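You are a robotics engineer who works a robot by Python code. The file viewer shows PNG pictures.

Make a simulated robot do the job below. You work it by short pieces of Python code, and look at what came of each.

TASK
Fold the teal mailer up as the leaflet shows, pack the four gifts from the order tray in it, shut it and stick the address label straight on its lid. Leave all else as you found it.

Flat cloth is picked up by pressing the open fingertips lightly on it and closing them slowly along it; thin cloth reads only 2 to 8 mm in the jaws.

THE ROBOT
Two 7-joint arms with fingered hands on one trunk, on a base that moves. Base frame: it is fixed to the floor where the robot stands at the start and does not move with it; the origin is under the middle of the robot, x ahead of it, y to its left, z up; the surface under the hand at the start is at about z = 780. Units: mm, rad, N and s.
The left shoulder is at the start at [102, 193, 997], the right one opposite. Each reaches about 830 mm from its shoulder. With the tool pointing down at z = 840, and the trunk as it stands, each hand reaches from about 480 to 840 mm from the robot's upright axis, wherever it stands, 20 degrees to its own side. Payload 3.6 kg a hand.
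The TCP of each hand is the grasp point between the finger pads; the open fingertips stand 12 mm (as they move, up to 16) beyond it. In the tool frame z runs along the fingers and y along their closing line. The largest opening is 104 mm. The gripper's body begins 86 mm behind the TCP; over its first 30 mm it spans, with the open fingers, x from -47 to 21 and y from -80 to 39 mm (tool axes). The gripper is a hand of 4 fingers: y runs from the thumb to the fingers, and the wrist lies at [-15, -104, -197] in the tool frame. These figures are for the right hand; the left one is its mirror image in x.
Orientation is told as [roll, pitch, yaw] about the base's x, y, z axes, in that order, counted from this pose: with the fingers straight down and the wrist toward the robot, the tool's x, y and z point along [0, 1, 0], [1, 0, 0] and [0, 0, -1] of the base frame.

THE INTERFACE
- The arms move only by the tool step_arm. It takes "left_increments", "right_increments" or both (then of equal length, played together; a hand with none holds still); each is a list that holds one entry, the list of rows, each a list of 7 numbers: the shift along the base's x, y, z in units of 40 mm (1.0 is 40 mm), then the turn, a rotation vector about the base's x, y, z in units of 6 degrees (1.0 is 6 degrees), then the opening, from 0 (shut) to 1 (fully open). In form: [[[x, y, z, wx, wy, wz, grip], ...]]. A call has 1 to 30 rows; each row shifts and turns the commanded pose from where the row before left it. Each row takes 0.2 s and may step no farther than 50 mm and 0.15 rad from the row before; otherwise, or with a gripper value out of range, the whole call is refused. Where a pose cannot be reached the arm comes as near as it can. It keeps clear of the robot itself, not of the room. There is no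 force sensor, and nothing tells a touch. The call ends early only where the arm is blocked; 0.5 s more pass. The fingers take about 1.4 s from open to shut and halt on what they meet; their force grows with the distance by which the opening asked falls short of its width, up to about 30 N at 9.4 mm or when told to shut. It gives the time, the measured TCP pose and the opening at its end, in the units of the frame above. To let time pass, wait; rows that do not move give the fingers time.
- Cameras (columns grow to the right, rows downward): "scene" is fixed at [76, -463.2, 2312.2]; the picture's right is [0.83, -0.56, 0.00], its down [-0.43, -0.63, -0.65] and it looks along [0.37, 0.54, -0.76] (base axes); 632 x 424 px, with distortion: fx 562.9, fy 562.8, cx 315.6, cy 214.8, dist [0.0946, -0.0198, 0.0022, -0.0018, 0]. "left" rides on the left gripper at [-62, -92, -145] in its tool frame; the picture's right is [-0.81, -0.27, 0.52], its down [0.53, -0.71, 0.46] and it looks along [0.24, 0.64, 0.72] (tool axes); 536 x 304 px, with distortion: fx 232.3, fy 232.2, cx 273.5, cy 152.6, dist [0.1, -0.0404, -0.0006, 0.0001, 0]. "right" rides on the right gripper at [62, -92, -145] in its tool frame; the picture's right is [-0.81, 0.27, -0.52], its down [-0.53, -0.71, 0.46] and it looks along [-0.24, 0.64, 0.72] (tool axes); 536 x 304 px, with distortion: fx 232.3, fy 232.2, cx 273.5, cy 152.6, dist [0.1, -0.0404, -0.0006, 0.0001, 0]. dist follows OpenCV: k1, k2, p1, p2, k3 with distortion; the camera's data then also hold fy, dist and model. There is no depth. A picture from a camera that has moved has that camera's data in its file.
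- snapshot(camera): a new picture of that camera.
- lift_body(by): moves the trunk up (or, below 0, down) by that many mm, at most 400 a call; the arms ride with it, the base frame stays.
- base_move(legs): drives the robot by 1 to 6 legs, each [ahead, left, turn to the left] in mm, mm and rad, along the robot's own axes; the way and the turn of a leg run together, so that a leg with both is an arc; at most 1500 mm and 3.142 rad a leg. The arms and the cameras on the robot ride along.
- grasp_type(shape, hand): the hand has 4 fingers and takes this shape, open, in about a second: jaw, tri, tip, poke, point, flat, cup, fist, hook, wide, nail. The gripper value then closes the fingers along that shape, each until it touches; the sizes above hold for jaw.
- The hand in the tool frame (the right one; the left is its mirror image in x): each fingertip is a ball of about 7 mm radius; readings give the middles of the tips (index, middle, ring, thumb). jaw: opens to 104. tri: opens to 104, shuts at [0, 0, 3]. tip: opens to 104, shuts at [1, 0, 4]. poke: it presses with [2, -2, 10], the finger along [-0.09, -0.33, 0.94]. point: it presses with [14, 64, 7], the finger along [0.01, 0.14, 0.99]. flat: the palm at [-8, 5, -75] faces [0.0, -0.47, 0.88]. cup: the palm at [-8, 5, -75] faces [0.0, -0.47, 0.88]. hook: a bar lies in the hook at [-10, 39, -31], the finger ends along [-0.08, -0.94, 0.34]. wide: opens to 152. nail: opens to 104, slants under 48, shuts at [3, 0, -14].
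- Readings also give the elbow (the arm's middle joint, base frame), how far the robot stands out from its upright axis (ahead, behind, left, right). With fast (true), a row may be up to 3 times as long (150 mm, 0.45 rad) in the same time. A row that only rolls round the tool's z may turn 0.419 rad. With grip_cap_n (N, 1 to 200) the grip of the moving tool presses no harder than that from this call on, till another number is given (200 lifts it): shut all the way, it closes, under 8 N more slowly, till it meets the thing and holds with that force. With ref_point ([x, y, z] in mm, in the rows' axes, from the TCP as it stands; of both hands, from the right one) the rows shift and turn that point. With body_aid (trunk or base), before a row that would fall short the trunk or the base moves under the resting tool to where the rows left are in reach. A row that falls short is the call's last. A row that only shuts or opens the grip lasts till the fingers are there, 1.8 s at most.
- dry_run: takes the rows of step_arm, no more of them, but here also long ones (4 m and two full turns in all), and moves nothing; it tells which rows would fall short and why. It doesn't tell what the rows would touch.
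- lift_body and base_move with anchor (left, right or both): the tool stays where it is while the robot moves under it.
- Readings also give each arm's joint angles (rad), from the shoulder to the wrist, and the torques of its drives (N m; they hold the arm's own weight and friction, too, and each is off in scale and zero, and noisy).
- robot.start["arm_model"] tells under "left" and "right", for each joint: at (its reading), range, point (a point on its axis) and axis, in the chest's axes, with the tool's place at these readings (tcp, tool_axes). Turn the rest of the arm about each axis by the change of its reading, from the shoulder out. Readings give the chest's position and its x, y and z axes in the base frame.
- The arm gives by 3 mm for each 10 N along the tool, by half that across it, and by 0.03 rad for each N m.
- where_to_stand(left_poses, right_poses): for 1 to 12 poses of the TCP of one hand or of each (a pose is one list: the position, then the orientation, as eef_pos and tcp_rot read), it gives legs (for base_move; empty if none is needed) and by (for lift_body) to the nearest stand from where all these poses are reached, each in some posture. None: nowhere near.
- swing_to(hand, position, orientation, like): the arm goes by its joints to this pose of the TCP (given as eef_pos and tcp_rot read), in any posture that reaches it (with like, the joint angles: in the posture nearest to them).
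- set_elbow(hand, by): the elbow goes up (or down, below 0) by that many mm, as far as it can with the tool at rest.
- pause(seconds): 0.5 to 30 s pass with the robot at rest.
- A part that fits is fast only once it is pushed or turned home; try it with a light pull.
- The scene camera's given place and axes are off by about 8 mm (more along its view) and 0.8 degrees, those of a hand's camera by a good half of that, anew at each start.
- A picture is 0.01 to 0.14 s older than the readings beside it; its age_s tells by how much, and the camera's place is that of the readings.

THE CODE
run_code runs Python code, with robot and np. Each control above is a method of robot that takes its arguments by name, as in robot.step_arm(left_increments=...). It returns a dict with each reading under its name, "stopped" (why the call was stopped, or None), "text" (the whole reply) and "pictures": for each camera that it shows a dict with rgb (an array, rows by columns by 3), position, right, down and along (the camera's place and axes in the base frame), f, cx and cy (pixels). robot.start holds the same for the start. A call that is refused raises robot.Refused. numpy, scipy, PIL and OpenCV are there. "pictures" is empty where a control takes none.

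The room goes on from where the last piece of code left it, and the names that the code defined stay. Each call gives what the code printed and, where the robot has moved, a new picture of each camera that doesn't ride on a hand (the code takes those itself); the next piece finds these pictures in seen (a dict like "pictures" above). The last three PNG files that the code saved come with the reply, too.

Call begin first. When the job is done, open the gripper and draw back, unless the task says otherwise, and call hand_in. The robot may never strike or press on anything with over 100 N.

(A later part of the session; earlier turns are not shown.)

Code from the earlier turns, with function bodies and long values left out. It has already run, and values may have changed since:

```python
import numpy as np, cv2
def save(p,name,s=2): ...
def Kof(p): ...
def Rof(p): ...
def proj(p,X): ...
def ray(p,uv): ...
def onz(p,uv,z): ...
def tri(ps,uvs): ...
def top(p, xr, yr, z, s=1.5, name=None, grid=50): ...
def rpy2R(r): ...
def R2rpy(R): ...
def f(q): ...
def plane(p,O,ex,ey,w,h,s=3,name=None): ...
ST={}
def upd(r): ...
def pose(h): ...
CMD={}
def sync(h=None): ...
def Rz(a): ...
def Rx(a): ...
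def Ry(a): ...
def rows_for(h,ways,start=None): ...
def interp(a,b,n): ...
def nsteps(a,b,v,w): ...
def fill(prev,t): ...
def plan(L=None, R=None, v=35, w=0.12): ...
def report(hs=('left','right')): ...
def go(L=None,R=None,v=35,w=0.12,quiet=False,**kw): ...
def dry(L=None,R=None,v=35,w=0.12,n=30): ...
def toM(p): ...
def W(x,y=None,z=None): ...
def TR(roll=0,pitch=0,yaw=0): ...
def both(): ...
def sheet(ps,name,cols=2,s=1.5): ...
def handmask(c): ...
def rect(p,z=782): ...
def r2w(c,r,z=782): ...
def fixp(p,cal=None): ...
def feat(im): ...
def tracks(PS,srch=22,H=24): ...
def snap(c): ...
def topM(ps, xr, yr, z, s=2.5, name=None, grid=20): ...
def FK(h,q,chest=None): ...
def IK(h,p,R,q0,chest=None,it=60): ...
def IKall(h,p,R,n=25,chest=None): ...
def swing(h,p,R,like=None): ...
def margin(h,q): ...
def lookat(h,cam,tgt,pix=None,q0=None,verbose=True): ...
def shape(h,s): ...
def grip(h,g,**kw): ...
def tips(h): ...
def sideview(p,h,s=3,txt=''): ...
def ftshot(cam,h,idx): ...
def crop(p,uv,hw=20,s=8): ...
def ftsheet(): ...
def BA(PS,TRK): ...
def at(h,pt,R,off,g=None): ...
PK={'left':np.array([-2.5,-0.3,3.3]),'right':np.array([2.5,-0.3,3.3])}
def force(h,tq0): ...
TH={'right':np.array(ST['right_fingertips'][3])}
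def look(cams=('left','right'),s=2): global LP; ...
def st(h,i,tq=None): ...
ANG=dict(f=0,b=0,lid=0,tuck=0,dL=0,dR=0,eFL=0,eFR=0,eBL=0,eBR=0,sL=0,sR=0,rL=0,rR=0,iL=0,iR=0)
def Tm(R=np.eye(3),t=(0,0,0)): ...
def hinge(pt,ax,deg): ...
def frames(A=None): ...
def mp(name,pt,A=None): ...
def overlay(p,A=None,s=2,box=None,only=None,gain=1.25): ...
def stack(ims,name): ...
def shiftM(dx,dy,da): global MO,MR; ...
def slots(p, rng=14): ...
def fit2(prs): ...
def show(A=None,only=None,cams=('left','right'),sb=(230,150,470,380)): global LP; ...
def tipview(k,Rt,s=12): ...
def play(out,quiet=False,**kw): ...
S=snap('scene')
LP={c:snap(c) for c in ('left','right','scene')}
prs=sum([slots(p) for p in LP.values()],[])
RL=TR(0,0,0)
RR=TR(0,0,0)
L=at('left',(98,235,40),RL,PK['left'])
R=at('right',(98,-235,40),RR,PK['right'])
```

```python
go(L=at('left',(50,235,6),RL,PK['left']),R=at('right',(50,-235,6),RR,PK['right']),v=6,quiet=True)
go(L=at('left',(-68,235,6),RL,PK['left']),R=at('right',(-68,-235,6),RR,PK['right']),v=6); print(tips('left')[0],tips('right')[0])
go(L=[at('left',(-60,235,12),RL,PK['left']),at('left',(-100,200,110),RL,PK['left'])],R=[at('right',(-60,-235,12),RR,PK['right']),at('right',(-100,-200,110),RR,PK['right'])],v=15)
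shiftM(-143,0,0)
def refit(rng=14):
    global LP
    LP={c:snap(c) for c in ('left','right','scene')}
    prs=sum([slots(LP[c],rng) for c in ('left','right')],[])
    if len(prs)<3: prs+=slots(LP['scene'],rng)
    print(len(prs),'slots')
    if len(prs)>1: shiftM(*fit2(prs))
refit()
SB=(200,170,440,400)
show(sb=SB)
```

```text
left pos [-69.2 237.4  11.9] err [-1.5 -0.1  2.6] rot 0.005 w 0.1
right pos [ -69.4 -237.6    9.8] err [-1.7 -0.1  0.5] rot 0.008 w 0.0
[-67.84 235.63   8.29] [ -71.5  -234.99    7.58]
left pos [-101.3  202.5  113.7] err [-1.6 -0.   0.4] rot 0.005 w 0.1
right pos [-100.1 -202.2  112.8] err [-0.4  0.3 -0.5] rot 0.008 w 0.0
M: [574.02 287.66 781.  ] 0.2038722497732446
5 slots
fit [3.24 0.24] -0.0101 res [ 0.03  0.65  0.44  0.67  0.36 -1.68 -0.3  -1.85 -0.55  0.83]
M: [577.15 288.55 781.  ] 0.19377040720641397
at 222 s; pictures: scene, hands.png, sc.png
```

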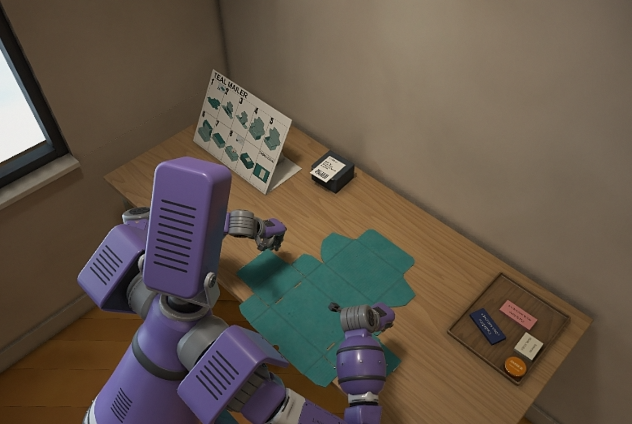

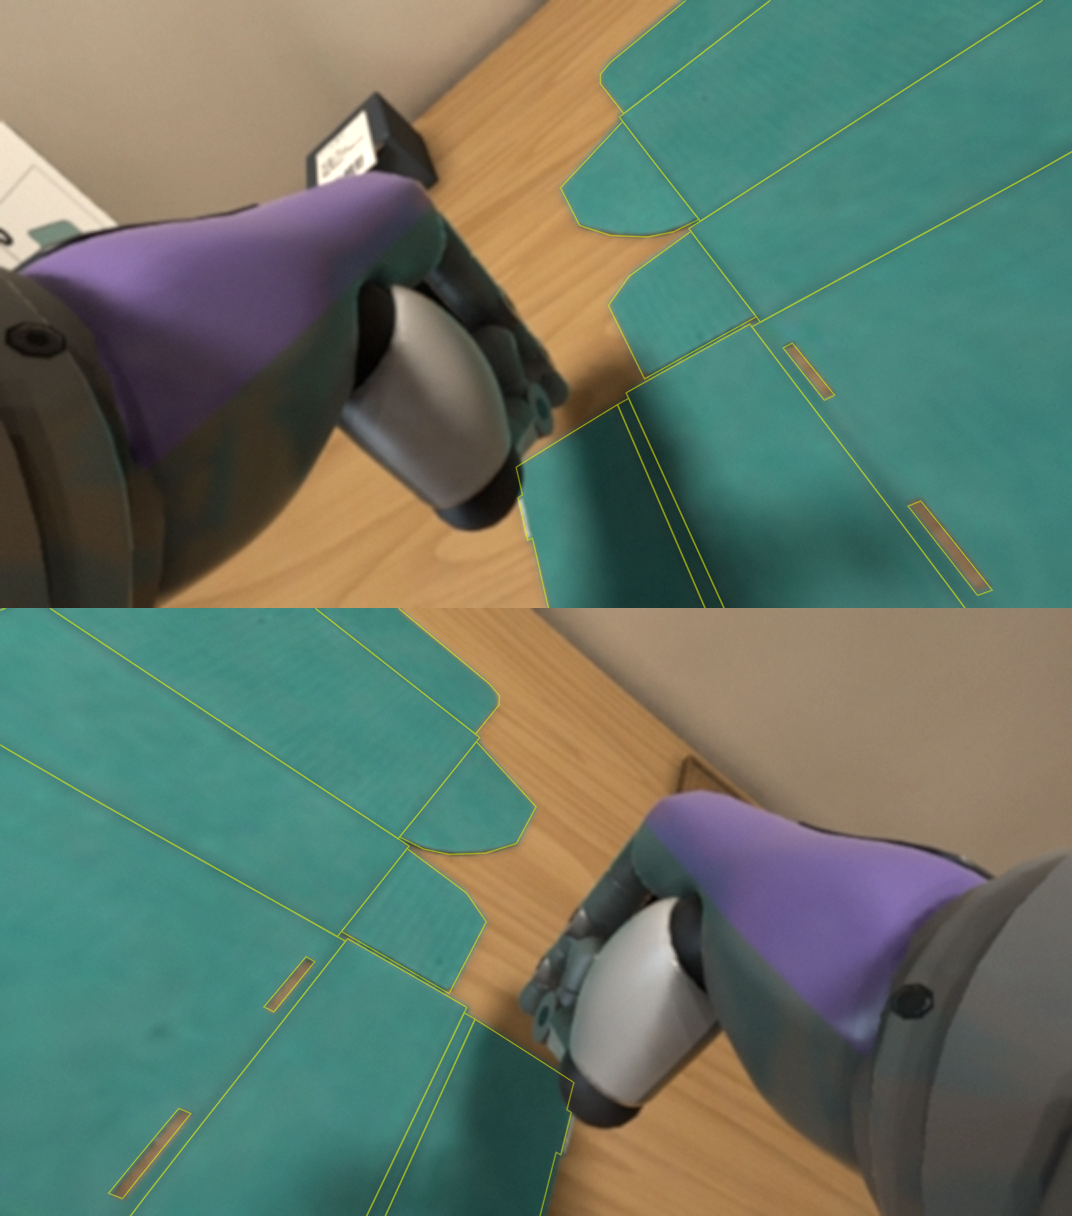

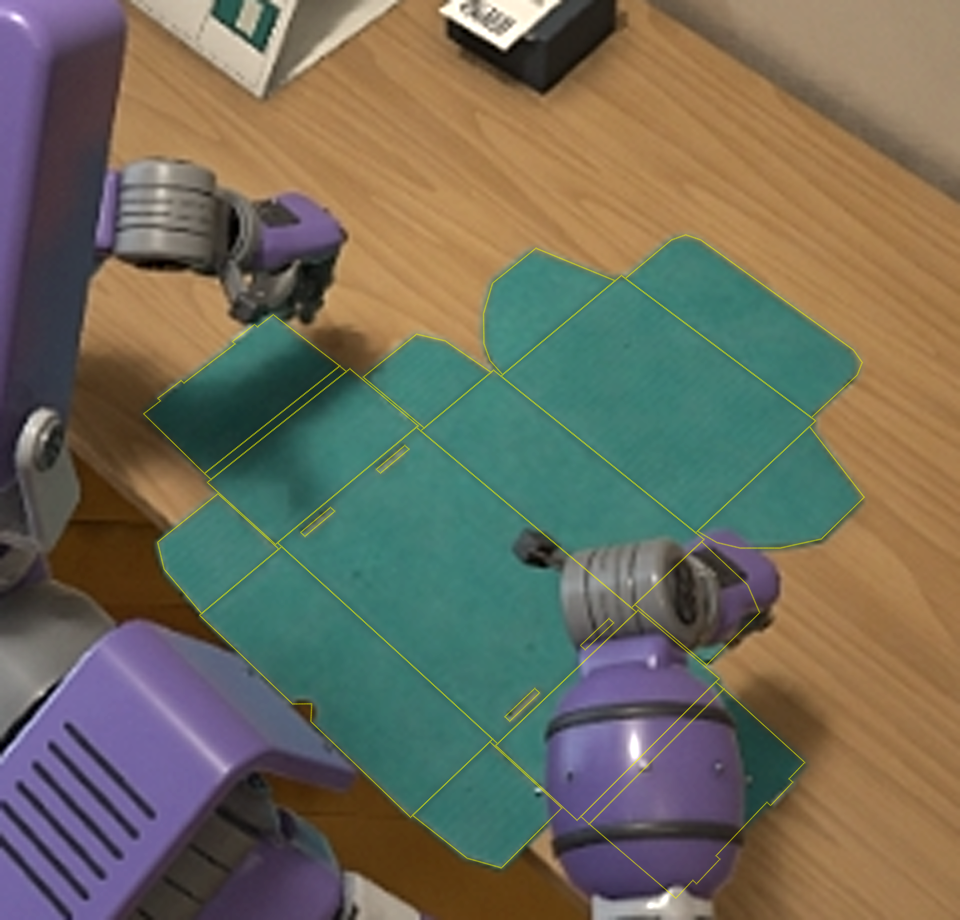

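```python
r=upd(robot.base_move(legs=[[-85,0,0]])); sync(); print(toM(np.r_[ST['robot x, y, heading'][:2],0]))
shape('left','jaw'); shape('right','nail'); grip('right',0.44); upd(robot.pause(seconds=0.5)); TH['right']=np.array(ST['right_fingertips'][3]); print(TH)
RLp=TR(0,0,-1.5)
L=(W(15,45,40),RLp,1.0); RR=TR(0,-0.38,0); R=at('right',(-185,-70,30),RR,TH['right'])
if dry(L=L,R=R): go(L=L,R=R)
go(L=(W(15,45,18),),v=8,quiet=True); tql=np.array(ST['left_joint torques'])
go(L=(W(15,45,7.5),),v=4); print(tips('left'),force('left',tql))
R=[at('right',(-180,-70,-9),RR,TH['right']),at('right',(-152,-70,-9),RR,TH['right'])]
if dry(R=R): go(R=R,v=8)
print(tips('right'),ST['right_joint angles'],ST['left_joint angles'])
show(sb=SB)
```

```text
[-532.76    8.09 -781.  ]
{'right': array([  1.9, -30.3, -15.1])}
DRY(13 rows): every row is in reach
left pos [15.4 43.8 38.6] err [ 0.4 -1.2 -1.4] rot 0.001 w 98.5
right pos [-150.2  -70.7   27.6] err [1.1 1.2 0.4] rot 0.003 w 46.3
left pos [15.9 45.1 12.2] err [0.9 0.1 4.7] rot 0.022 w 97.7
[[ 13.4  -13.3   10.99]
 [ 30.06 -13.62  10.4 ]
 [ 47.08 -13.54  13.11]
 [ 11.27 105.31   9.83]] [  0.58  -0.23 -11.11]
DRY(3 rows): every row is in reach
right pos [-117.8  -72.3  -10.1] err [ 0.5 -0.4  1.7] rot 0.003 w 46.3
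[[ -94.66  -71.28   14.29]
 [-138.64  -81.35   32.26]
 [-144.81  -96.37   39.34]
 [-151.51  -70.44   -7.28]] [0.457, 0.55, -0.948, 2.025, -0.593, -1.11, 1.244] [1.326, 0.37, -1.086, 1.052, 1.538, -1.075, -1.117]
at 238 s; pictures: scene, hands.png, sc.png
```

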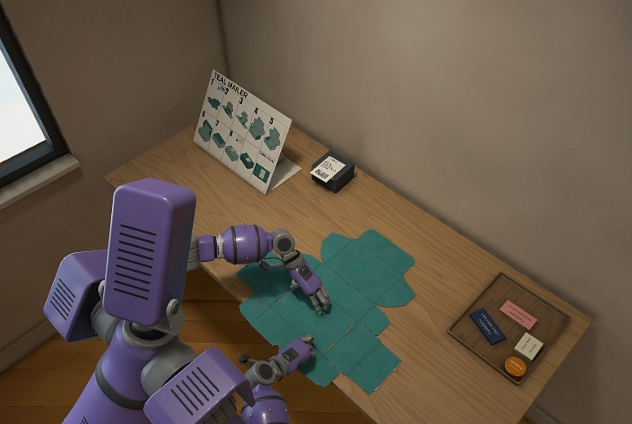

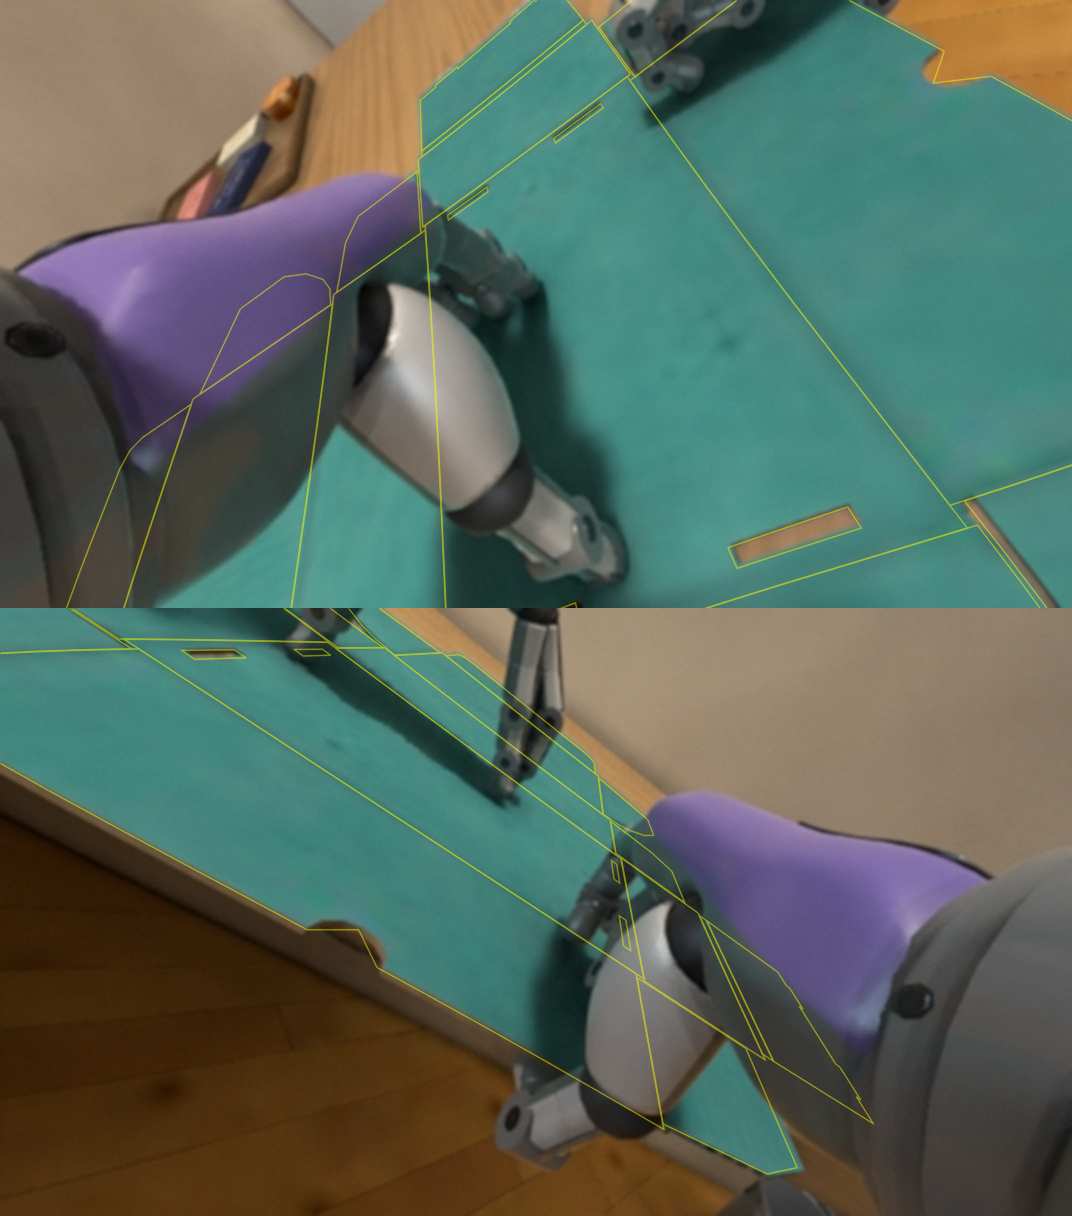

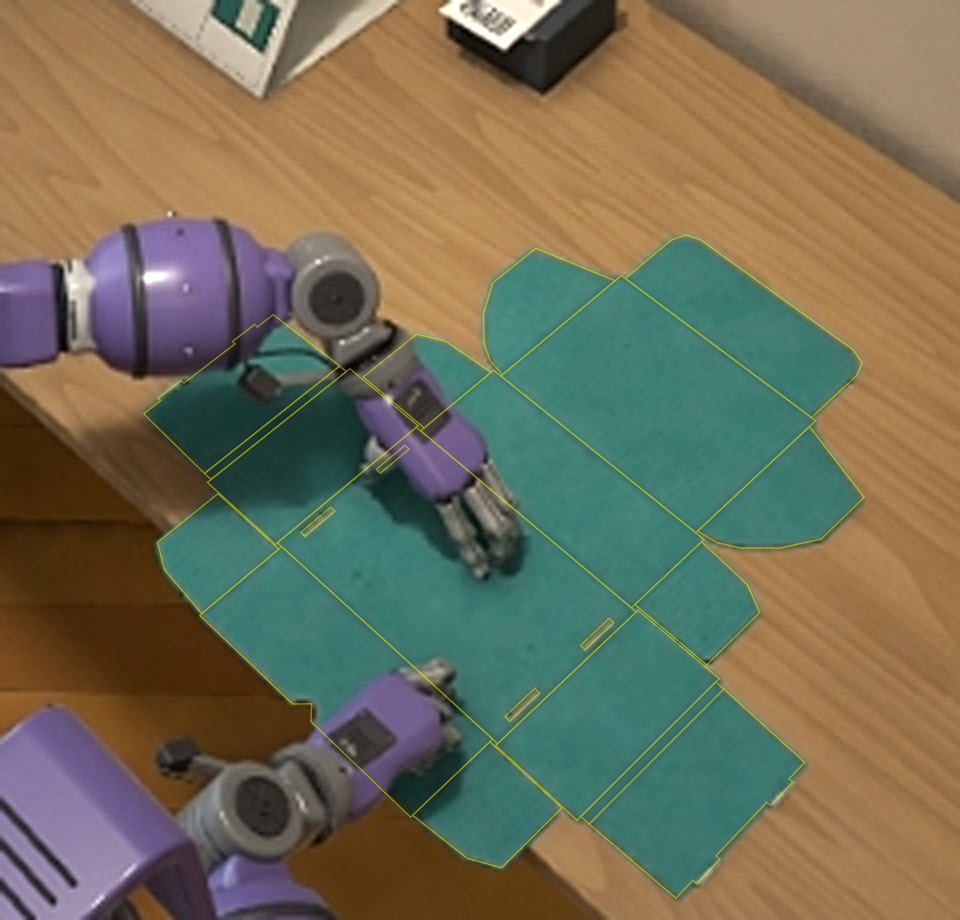

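```python
def fw(a,r=75,y=-70,d=8.5):
    t=np.radians(a); return np.array([-76-r*np.cos(t)-d*np.sin(t),y,1.5+r*np.sin(t)-d*np.cos(t)])
tqr=np.array(ST['right_joint torques'])
def fwpose(a,**k): return at('right',fw(a,**k),TR(0,np.interp(a,[0,30,90,135],[-0.38,-0.33,-0.1,0.1]),0),TH['right'])
for a0,a1 in [(0,30),(30,60),(60,100)]:
    go(R=[fwpose(a) for a in np.arange(a0+5,a1+1,5)],quiet=True); st('right',3,tqr)
show({'f':100},sb=SB)
```

```text
tip [-146.4   -71.48   28.96] err [-0.23 -0.97 -0.87] ft [1.4, -31.8, -13.7] [6.   2.8  1.84]
  tip [-119.34  -70.39   60.18] err [ 1.89  0.81 -0.21] ft [0.8, -31.0, -13.5] [11.94  4.16  0.36]
  tip [-71.27 -69.33  78.53] err [ 0.59 -0.16  1.96] ft [2.8, -30.8, -14.9] [16.59  3.67  0.  ]
at 249 s; pictures: scene, hands.png, sc.png
```

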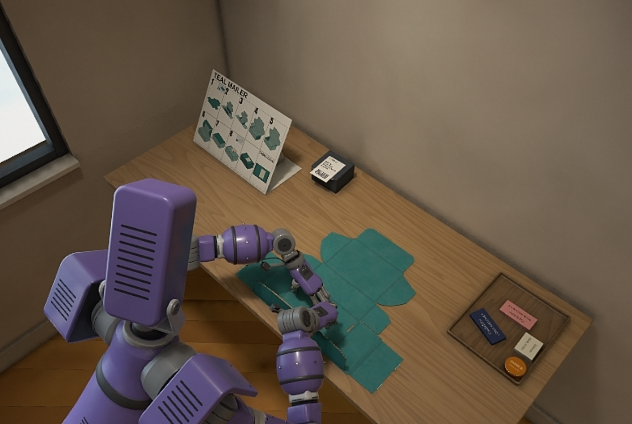

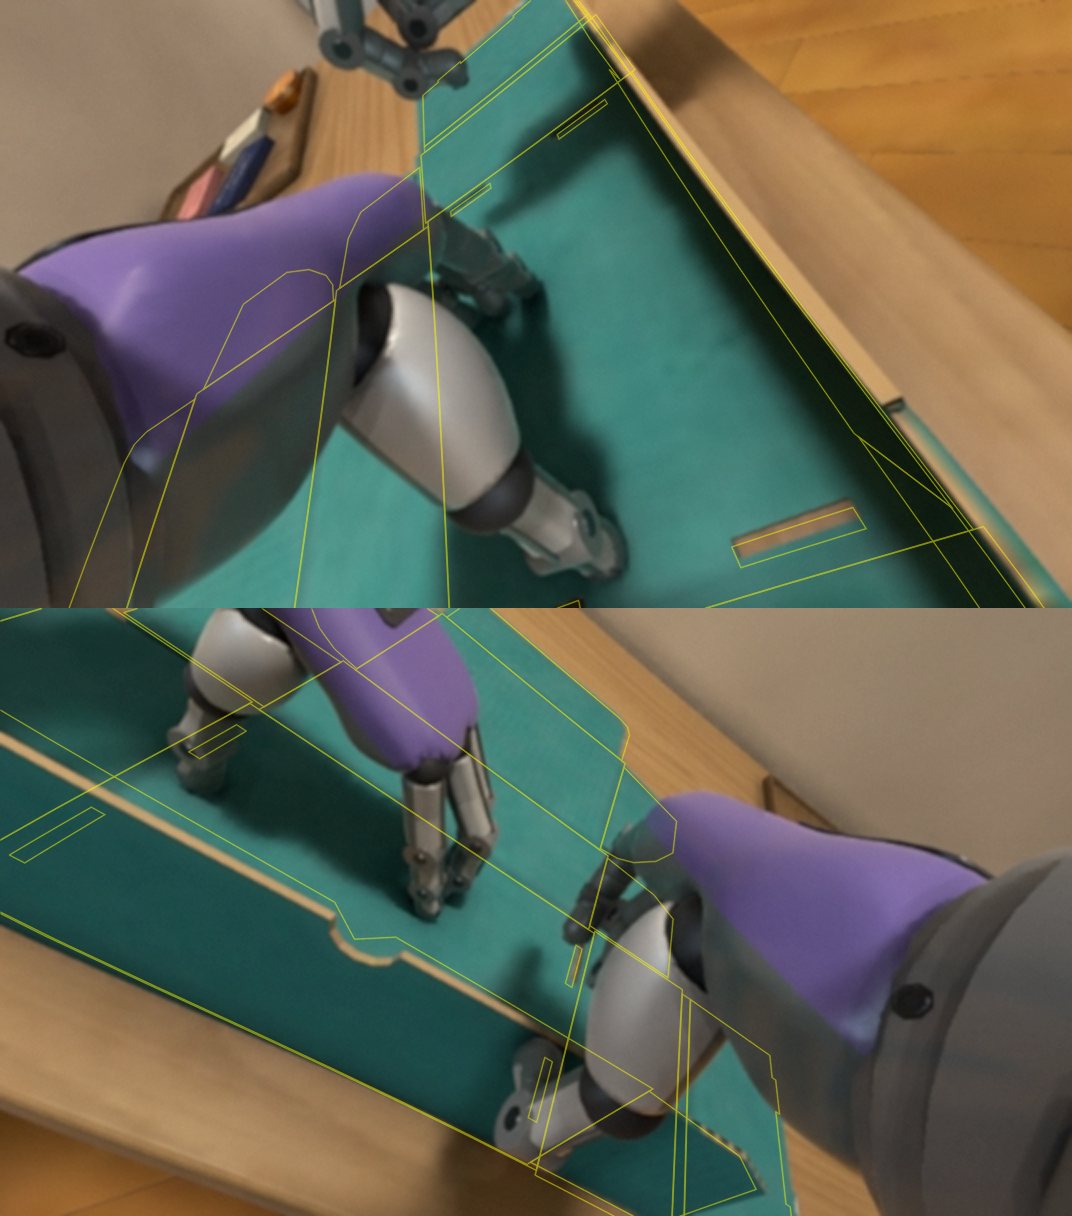

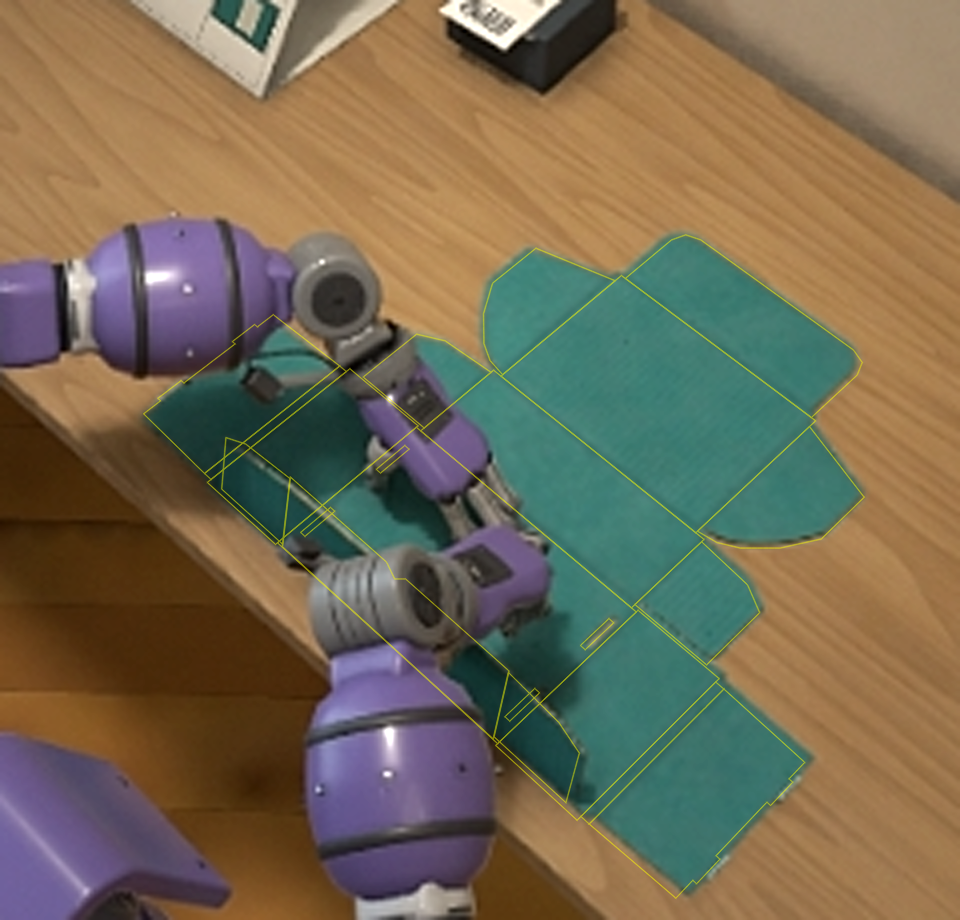

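```python
tqr=np.array(ST['right_joint torques'])
go(R=[fwpose(a) for a in np.arange(95,54,-5)],quiet=True); st('right',3)
upd(robot.pause(seconds=2))
show({'f':70},sb=SB)
```

```text
tip [-126.1   -71.53   58.38] err [ 0.11 -0.31  1.3 ] ft [0.7, -30.8, -14.1]
at 258 s; pictures: scene, hands.png, sc.png
```

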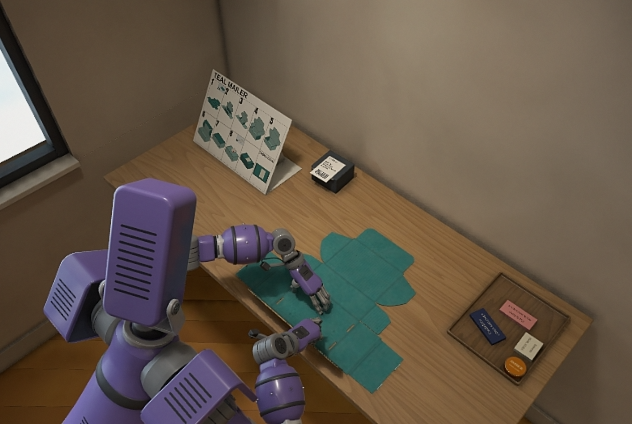

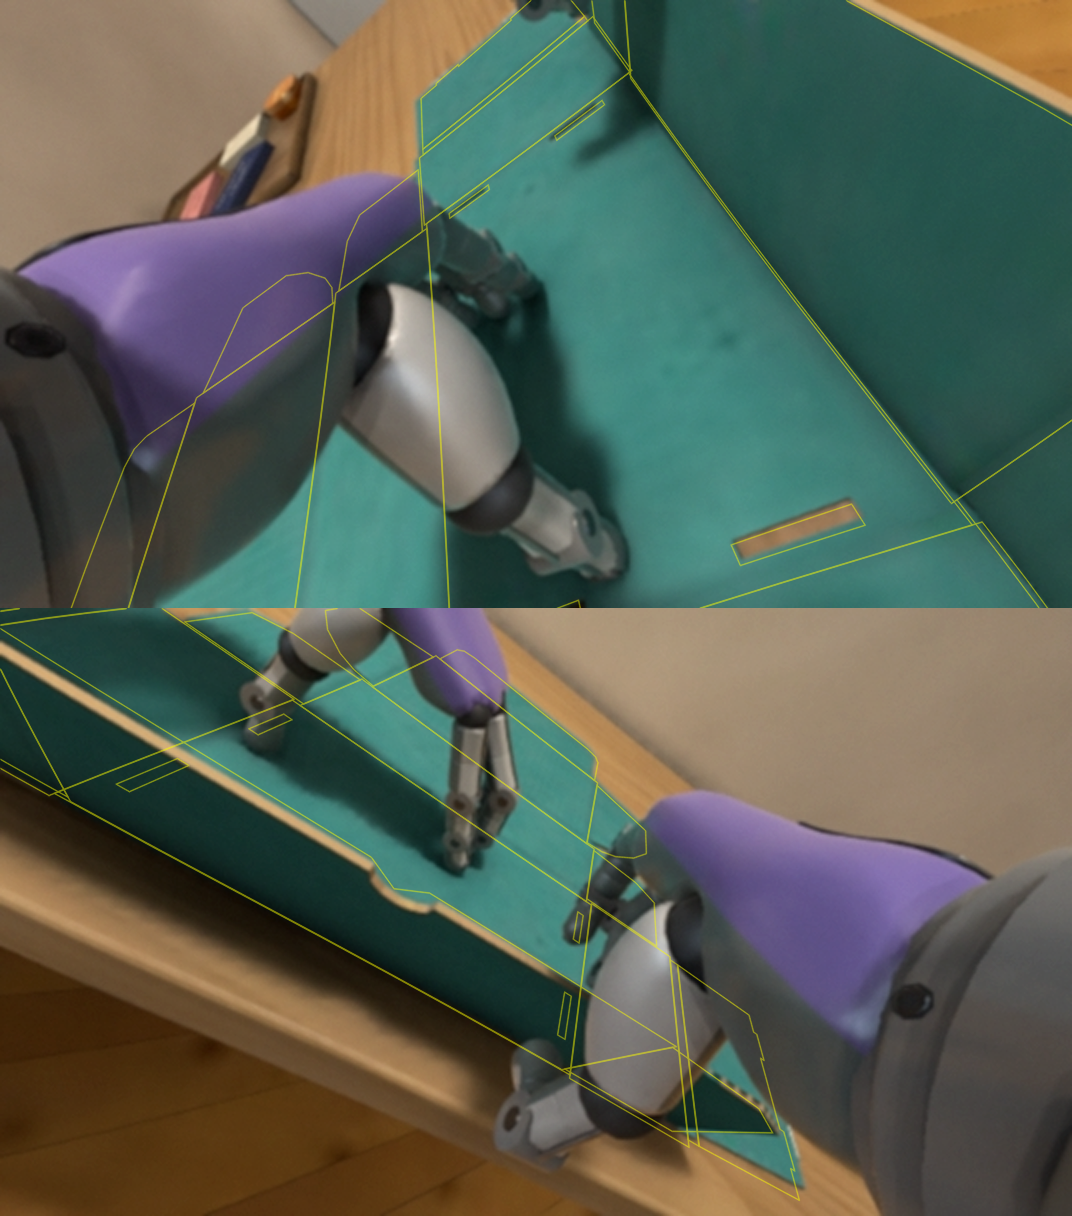

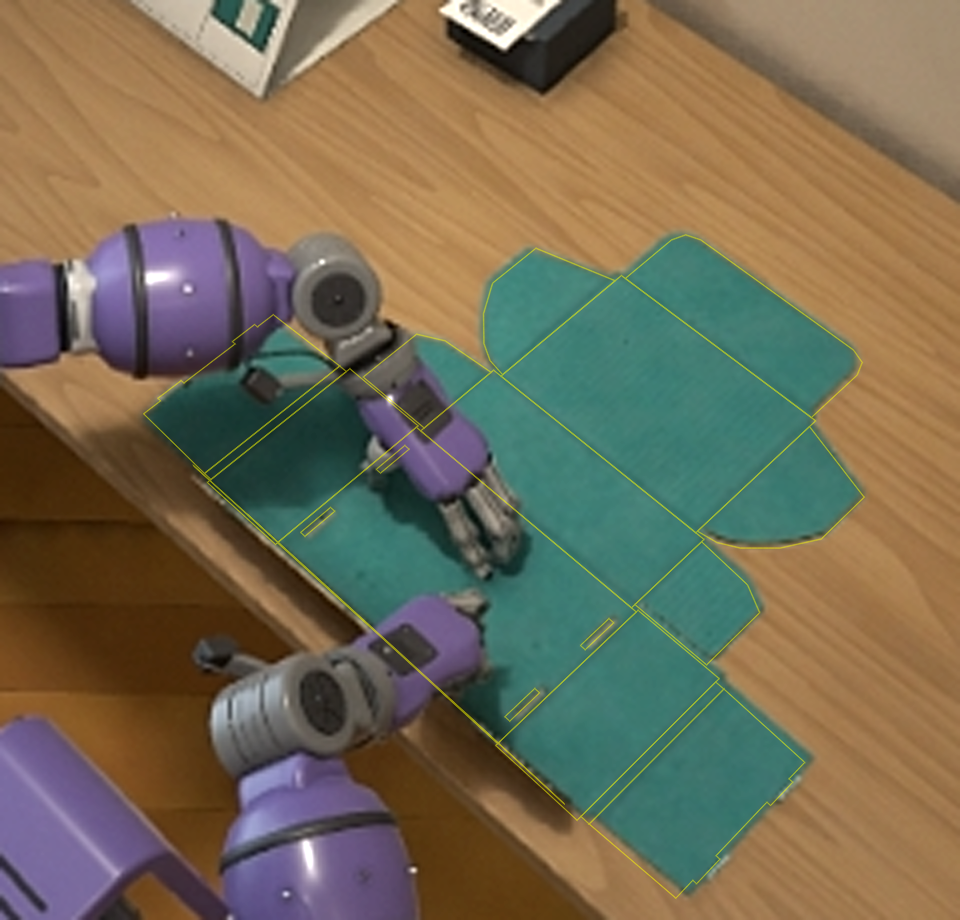

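```python
shiftM(1.5,-1,0.012)
go(R=[fwpose(a,r=72) for a in np.arange(60,129,4)],quiet=True); st('right',3)
a=snap('right'); b=snap('left')
stack([overlay(a,{'f':124},only=['f','base']),overlay(b,{'f':124},only=['f','base'])],'a.png')
go(R=[fwpose(a,r=72) for a in np.arange(124,74,-6)],quiet=True); st('right',3)
upd(robot.pause(seconds=1))
show({'f':90},sb=SB)
```

```text
M: [578.81 287.85 781.  ] 0.20577040720641399
  tip [-38.07 -70.19  65.87] err [0.37 1.36 3.38] ft [0.4, -30.4, -13.9] 
  tip [-101.65  -70.3    70.8 ] err [0.44 0.43 0.78] ft [1.1, -30.7, -15.7]
at 272 s; pictures: scene, a.png, hands.png, sc.png
```

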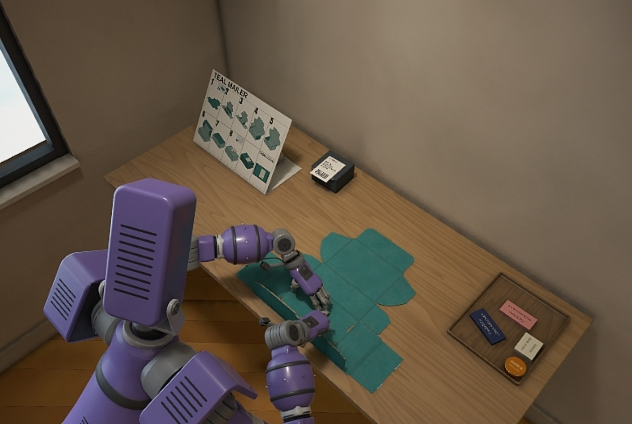

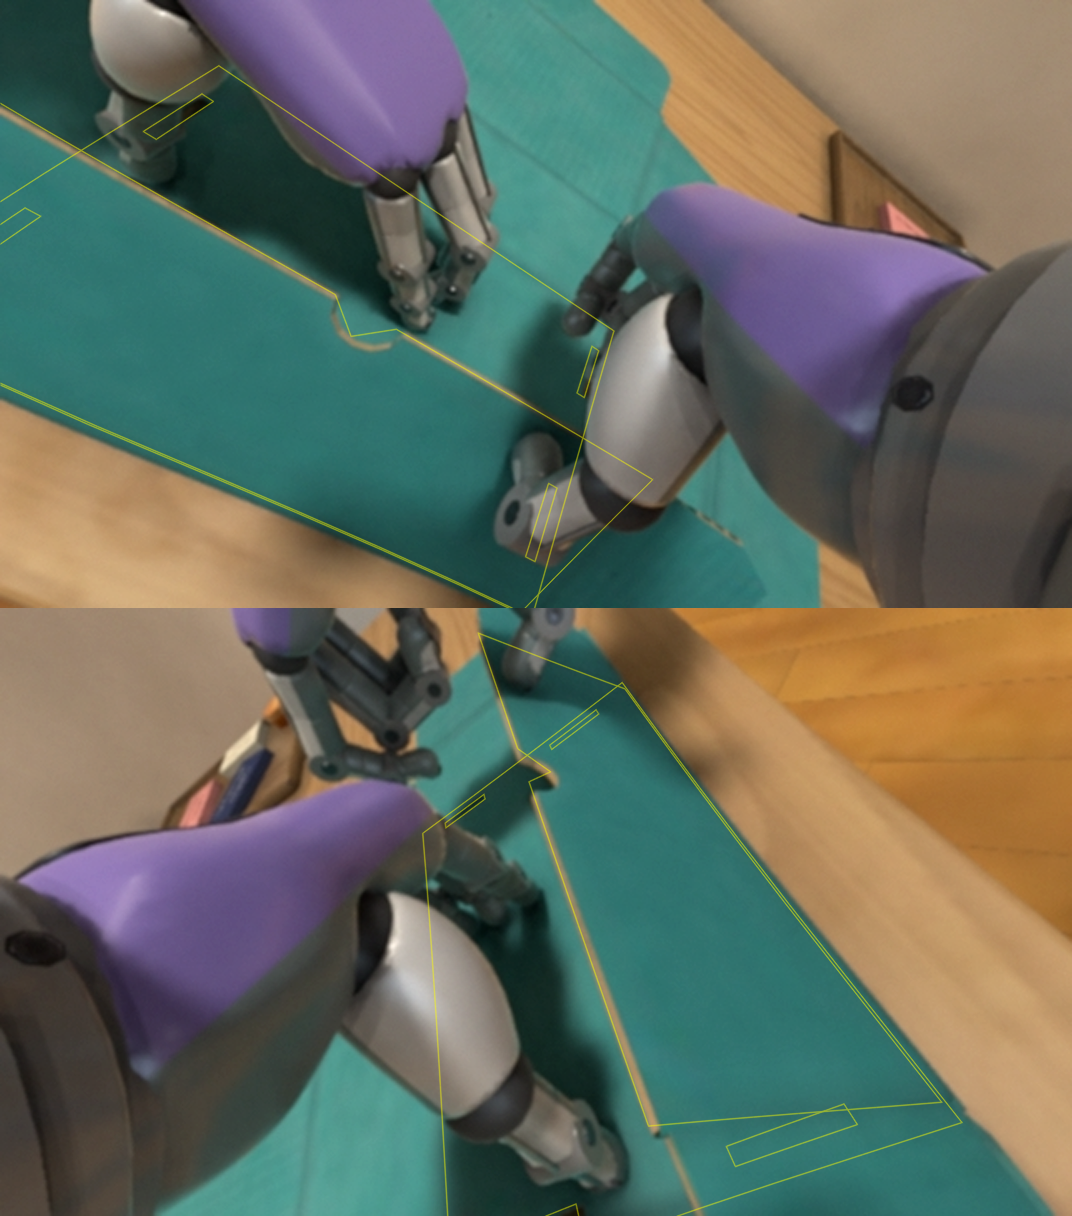

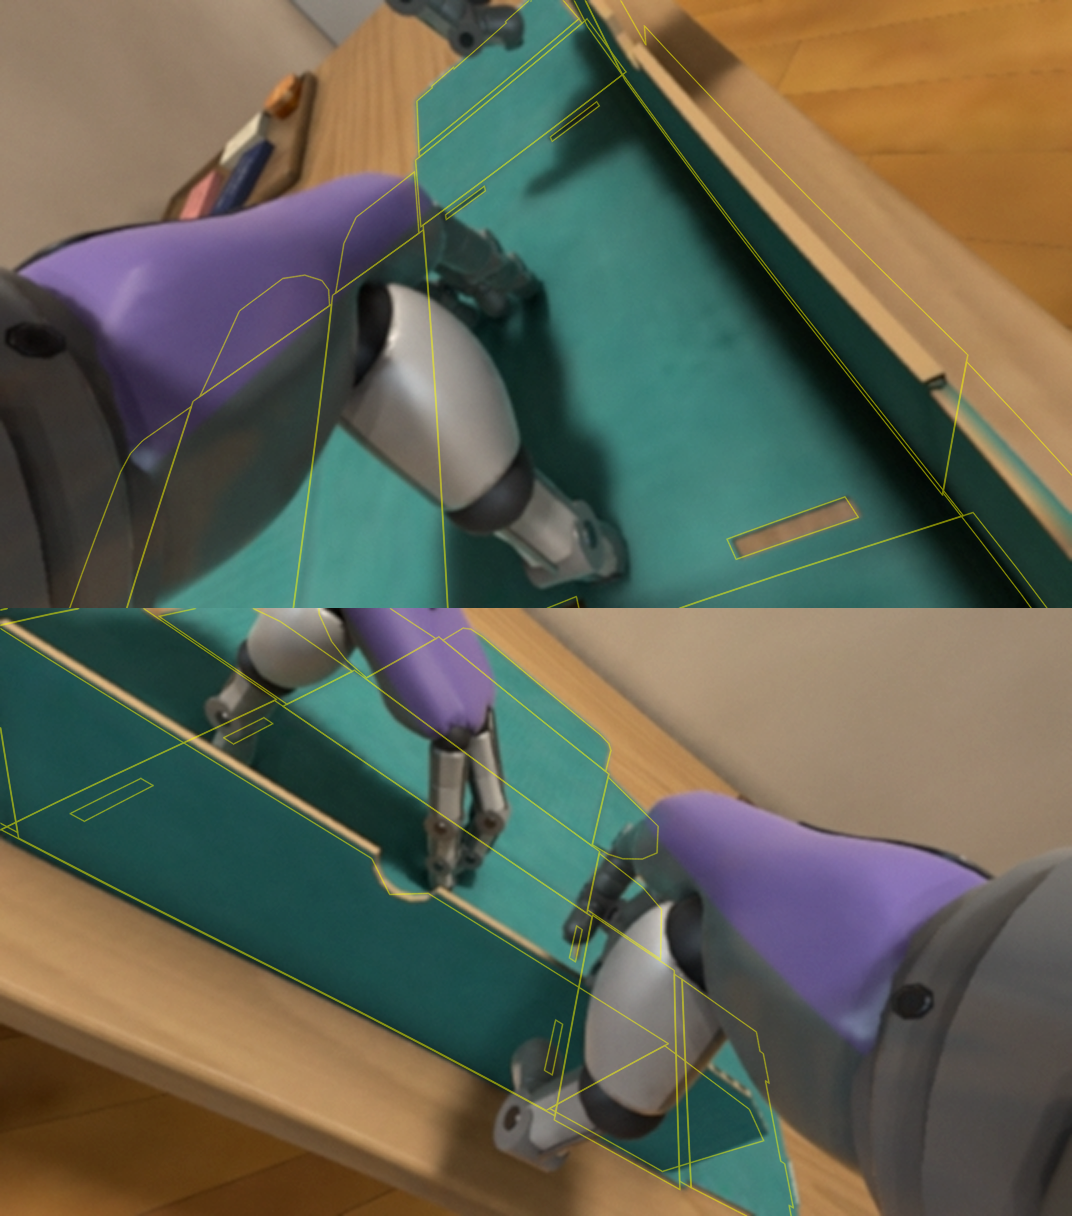

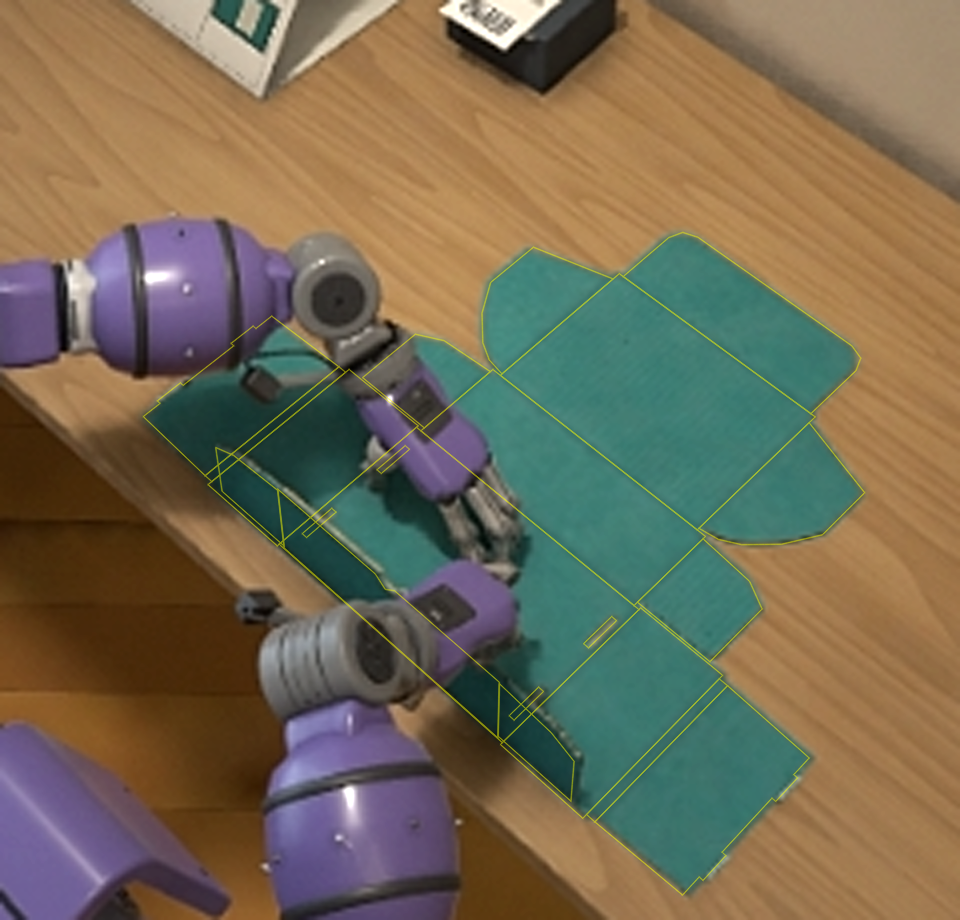

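```python
ANG['f']=93.5
go(L=(W(15,60,130),),R=at('right',(-105,-70,125),TR(),TH['right']),v=15)
go(L=(W(40,200,150),TR(0,-0.2,-0.9)),quiet=True)
r=upd(robot.base_move(legs=[[80,15,0.01]])); sync(); print(toM(np.r_[ST['robot x, y, heading'][:2],0]),toM(ST['chest position']))
shape('right','jaw'); shape('left','nail'); grip('left',0.44); upd(robot.pause(seconds=0.5)); TH['left']=np.array(ST['left_fingertips'][3]); print(TH)
R=(W(-74,-15,130),TR(),0.5)
if dry(R=R): go(R=R)
refit()
RL=TR(0,-0.5,-0.95)
print(dry(L=[at('left',(192,190,60),RL,TH['left']),at('left',(192,190,10),RL,TH['left']),at('left',(210,160,10),RL,TH['left'])]))
show(sb=SB)
```

```text
left pos [ 15.8  61.9 128.1] err [ 0.8  1.9 -1.9] rot 0.004 w 103.7
right pos [-72.9 -71.5 111.3] err [1.8 0.4 1.4] rot 0.007 w 45.5
[-452.3    28.66 -781.  ] [-414.09   28.66  442.6 ]
{'right': array([  1.9, -30.3, -15.1]), 'left': array([ -1.6, -30.5, -15.4])}
DRY(3 rows): every row is in reach
right pos [-71.7 -15.  130.7] err [ 2.3 -0.   0.7] rot 0.002 w 50.8
3 slots
fit [-0.5  -2.32] 0.0104 res [ 0.34 -0.4  -0.01  3.28 -0.33 -0.73]
M: [578.79 285.49 781.  ] 0.21616327628511248
DRY(7 rows): left hand would fall short: row 7 (row 7: the arm is stretched; short by 17.0 mm and 0.0 rad; the last pose is in reach with the trunk moved by -100.0 mm; with body_aid the robot looks for a place from which the rows are in reach)
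False
at 288 s; pictures: scene, hands.png, sc.png
```

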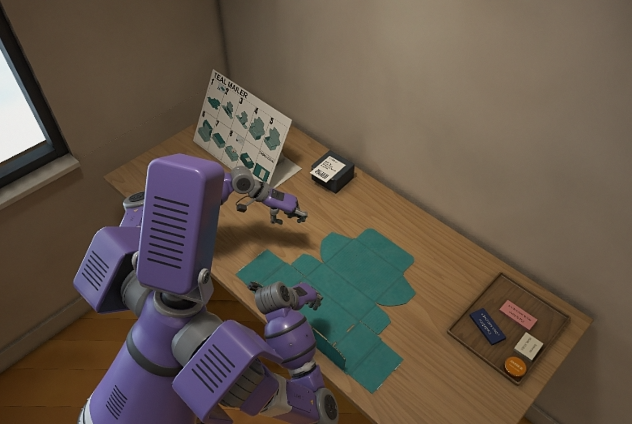

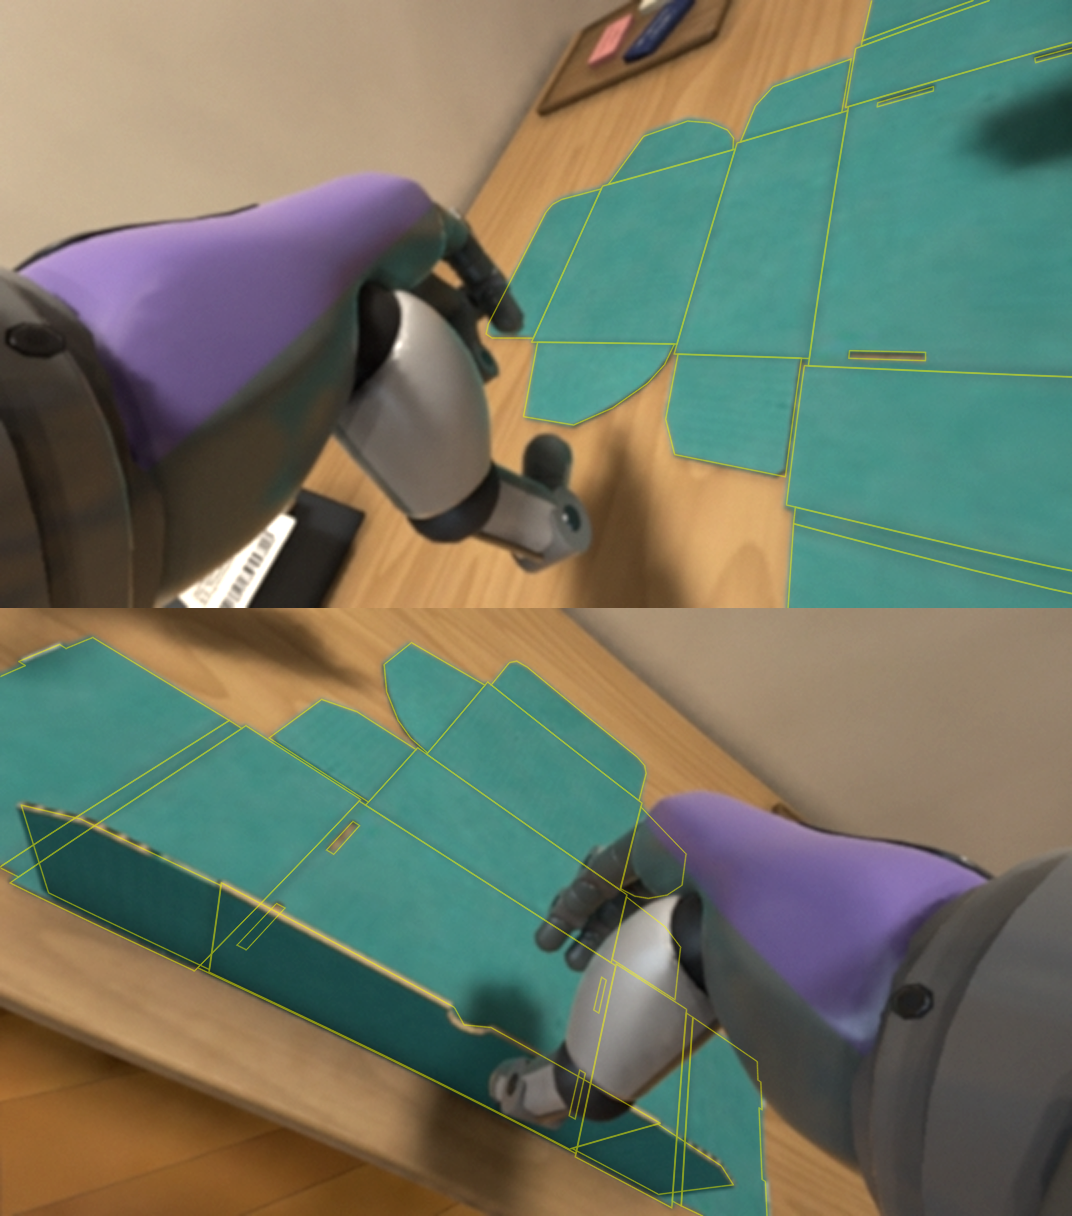

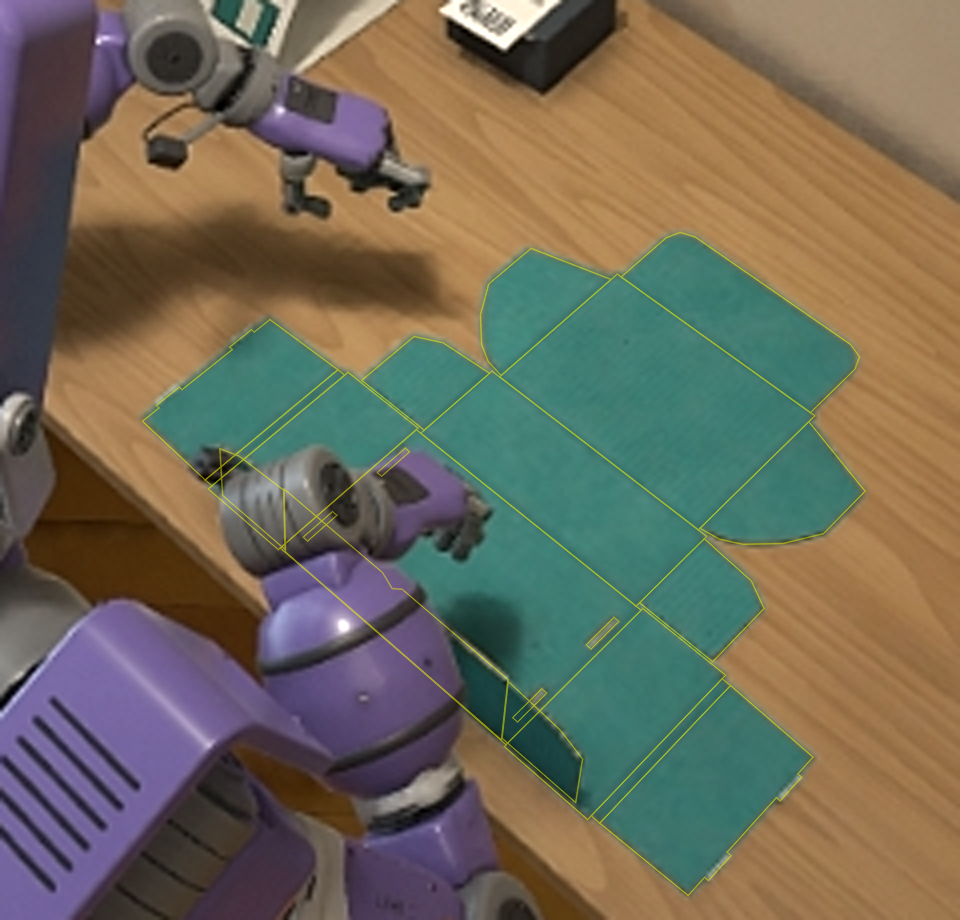

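```python
r=upd(robot.lift_body(by=-80,anchor='both')); report(); print(toM(ST['chest position']),ST['right_joint angles'],ST['left_joint angles'])
RL=TR(0,-0.5,-0.95)
ok=dry(L=[at('left',(192,190,60),RL,TH['left']),at('left',(192,190,10),RL,TH['left']),at('left',(210,160,10),RL,TH['left'])])
ok2=dry(R=[(W(-73.5,4,100),TR()),(W(-73.5,4,58),),(W(-70,4,150),)])
if ok and ok2:
    go(R=[(W(-73.5,4,110),TR()),(W(-73.5,4,58),)],v=15)
    grip('right',0.0,grip_cap_n=15); print(ST['right_width'],tips('right'))
show(sb=SB)
```

```text
left pos [122.3 220.7 147.6] err [ 1.2 -0.4  0.1] rot 0.000 w 46.2
right pos [-71.7 -11.6 130.7] err [1.9 0.4 0.7] rot 0.002 w 51.0
[-393.24   36.4   361.3 ] [1.695, 0.536, -1.297, 2.512, 0.716, -2.011, 1.63] [1.471, 0.983, -0.787, 1.728, 1.538, -1.035, -0.358]
DRY(7 rows): every row is in reach
DRY(6 rows): every row is in reach
right pos [-72.3   4.   57.7] err [ 1.2  0.  -0.3] rot 0.002 w 51.0
0.1 [[-69.38   8.97  54.8 ]
 [-69.36  -5.73  53.57]
 [-69.52 -22.24  57.34]
 [-83.17   4.24  56.02]]
at 296 s; pictures: scene, hands.png, sc.png
```

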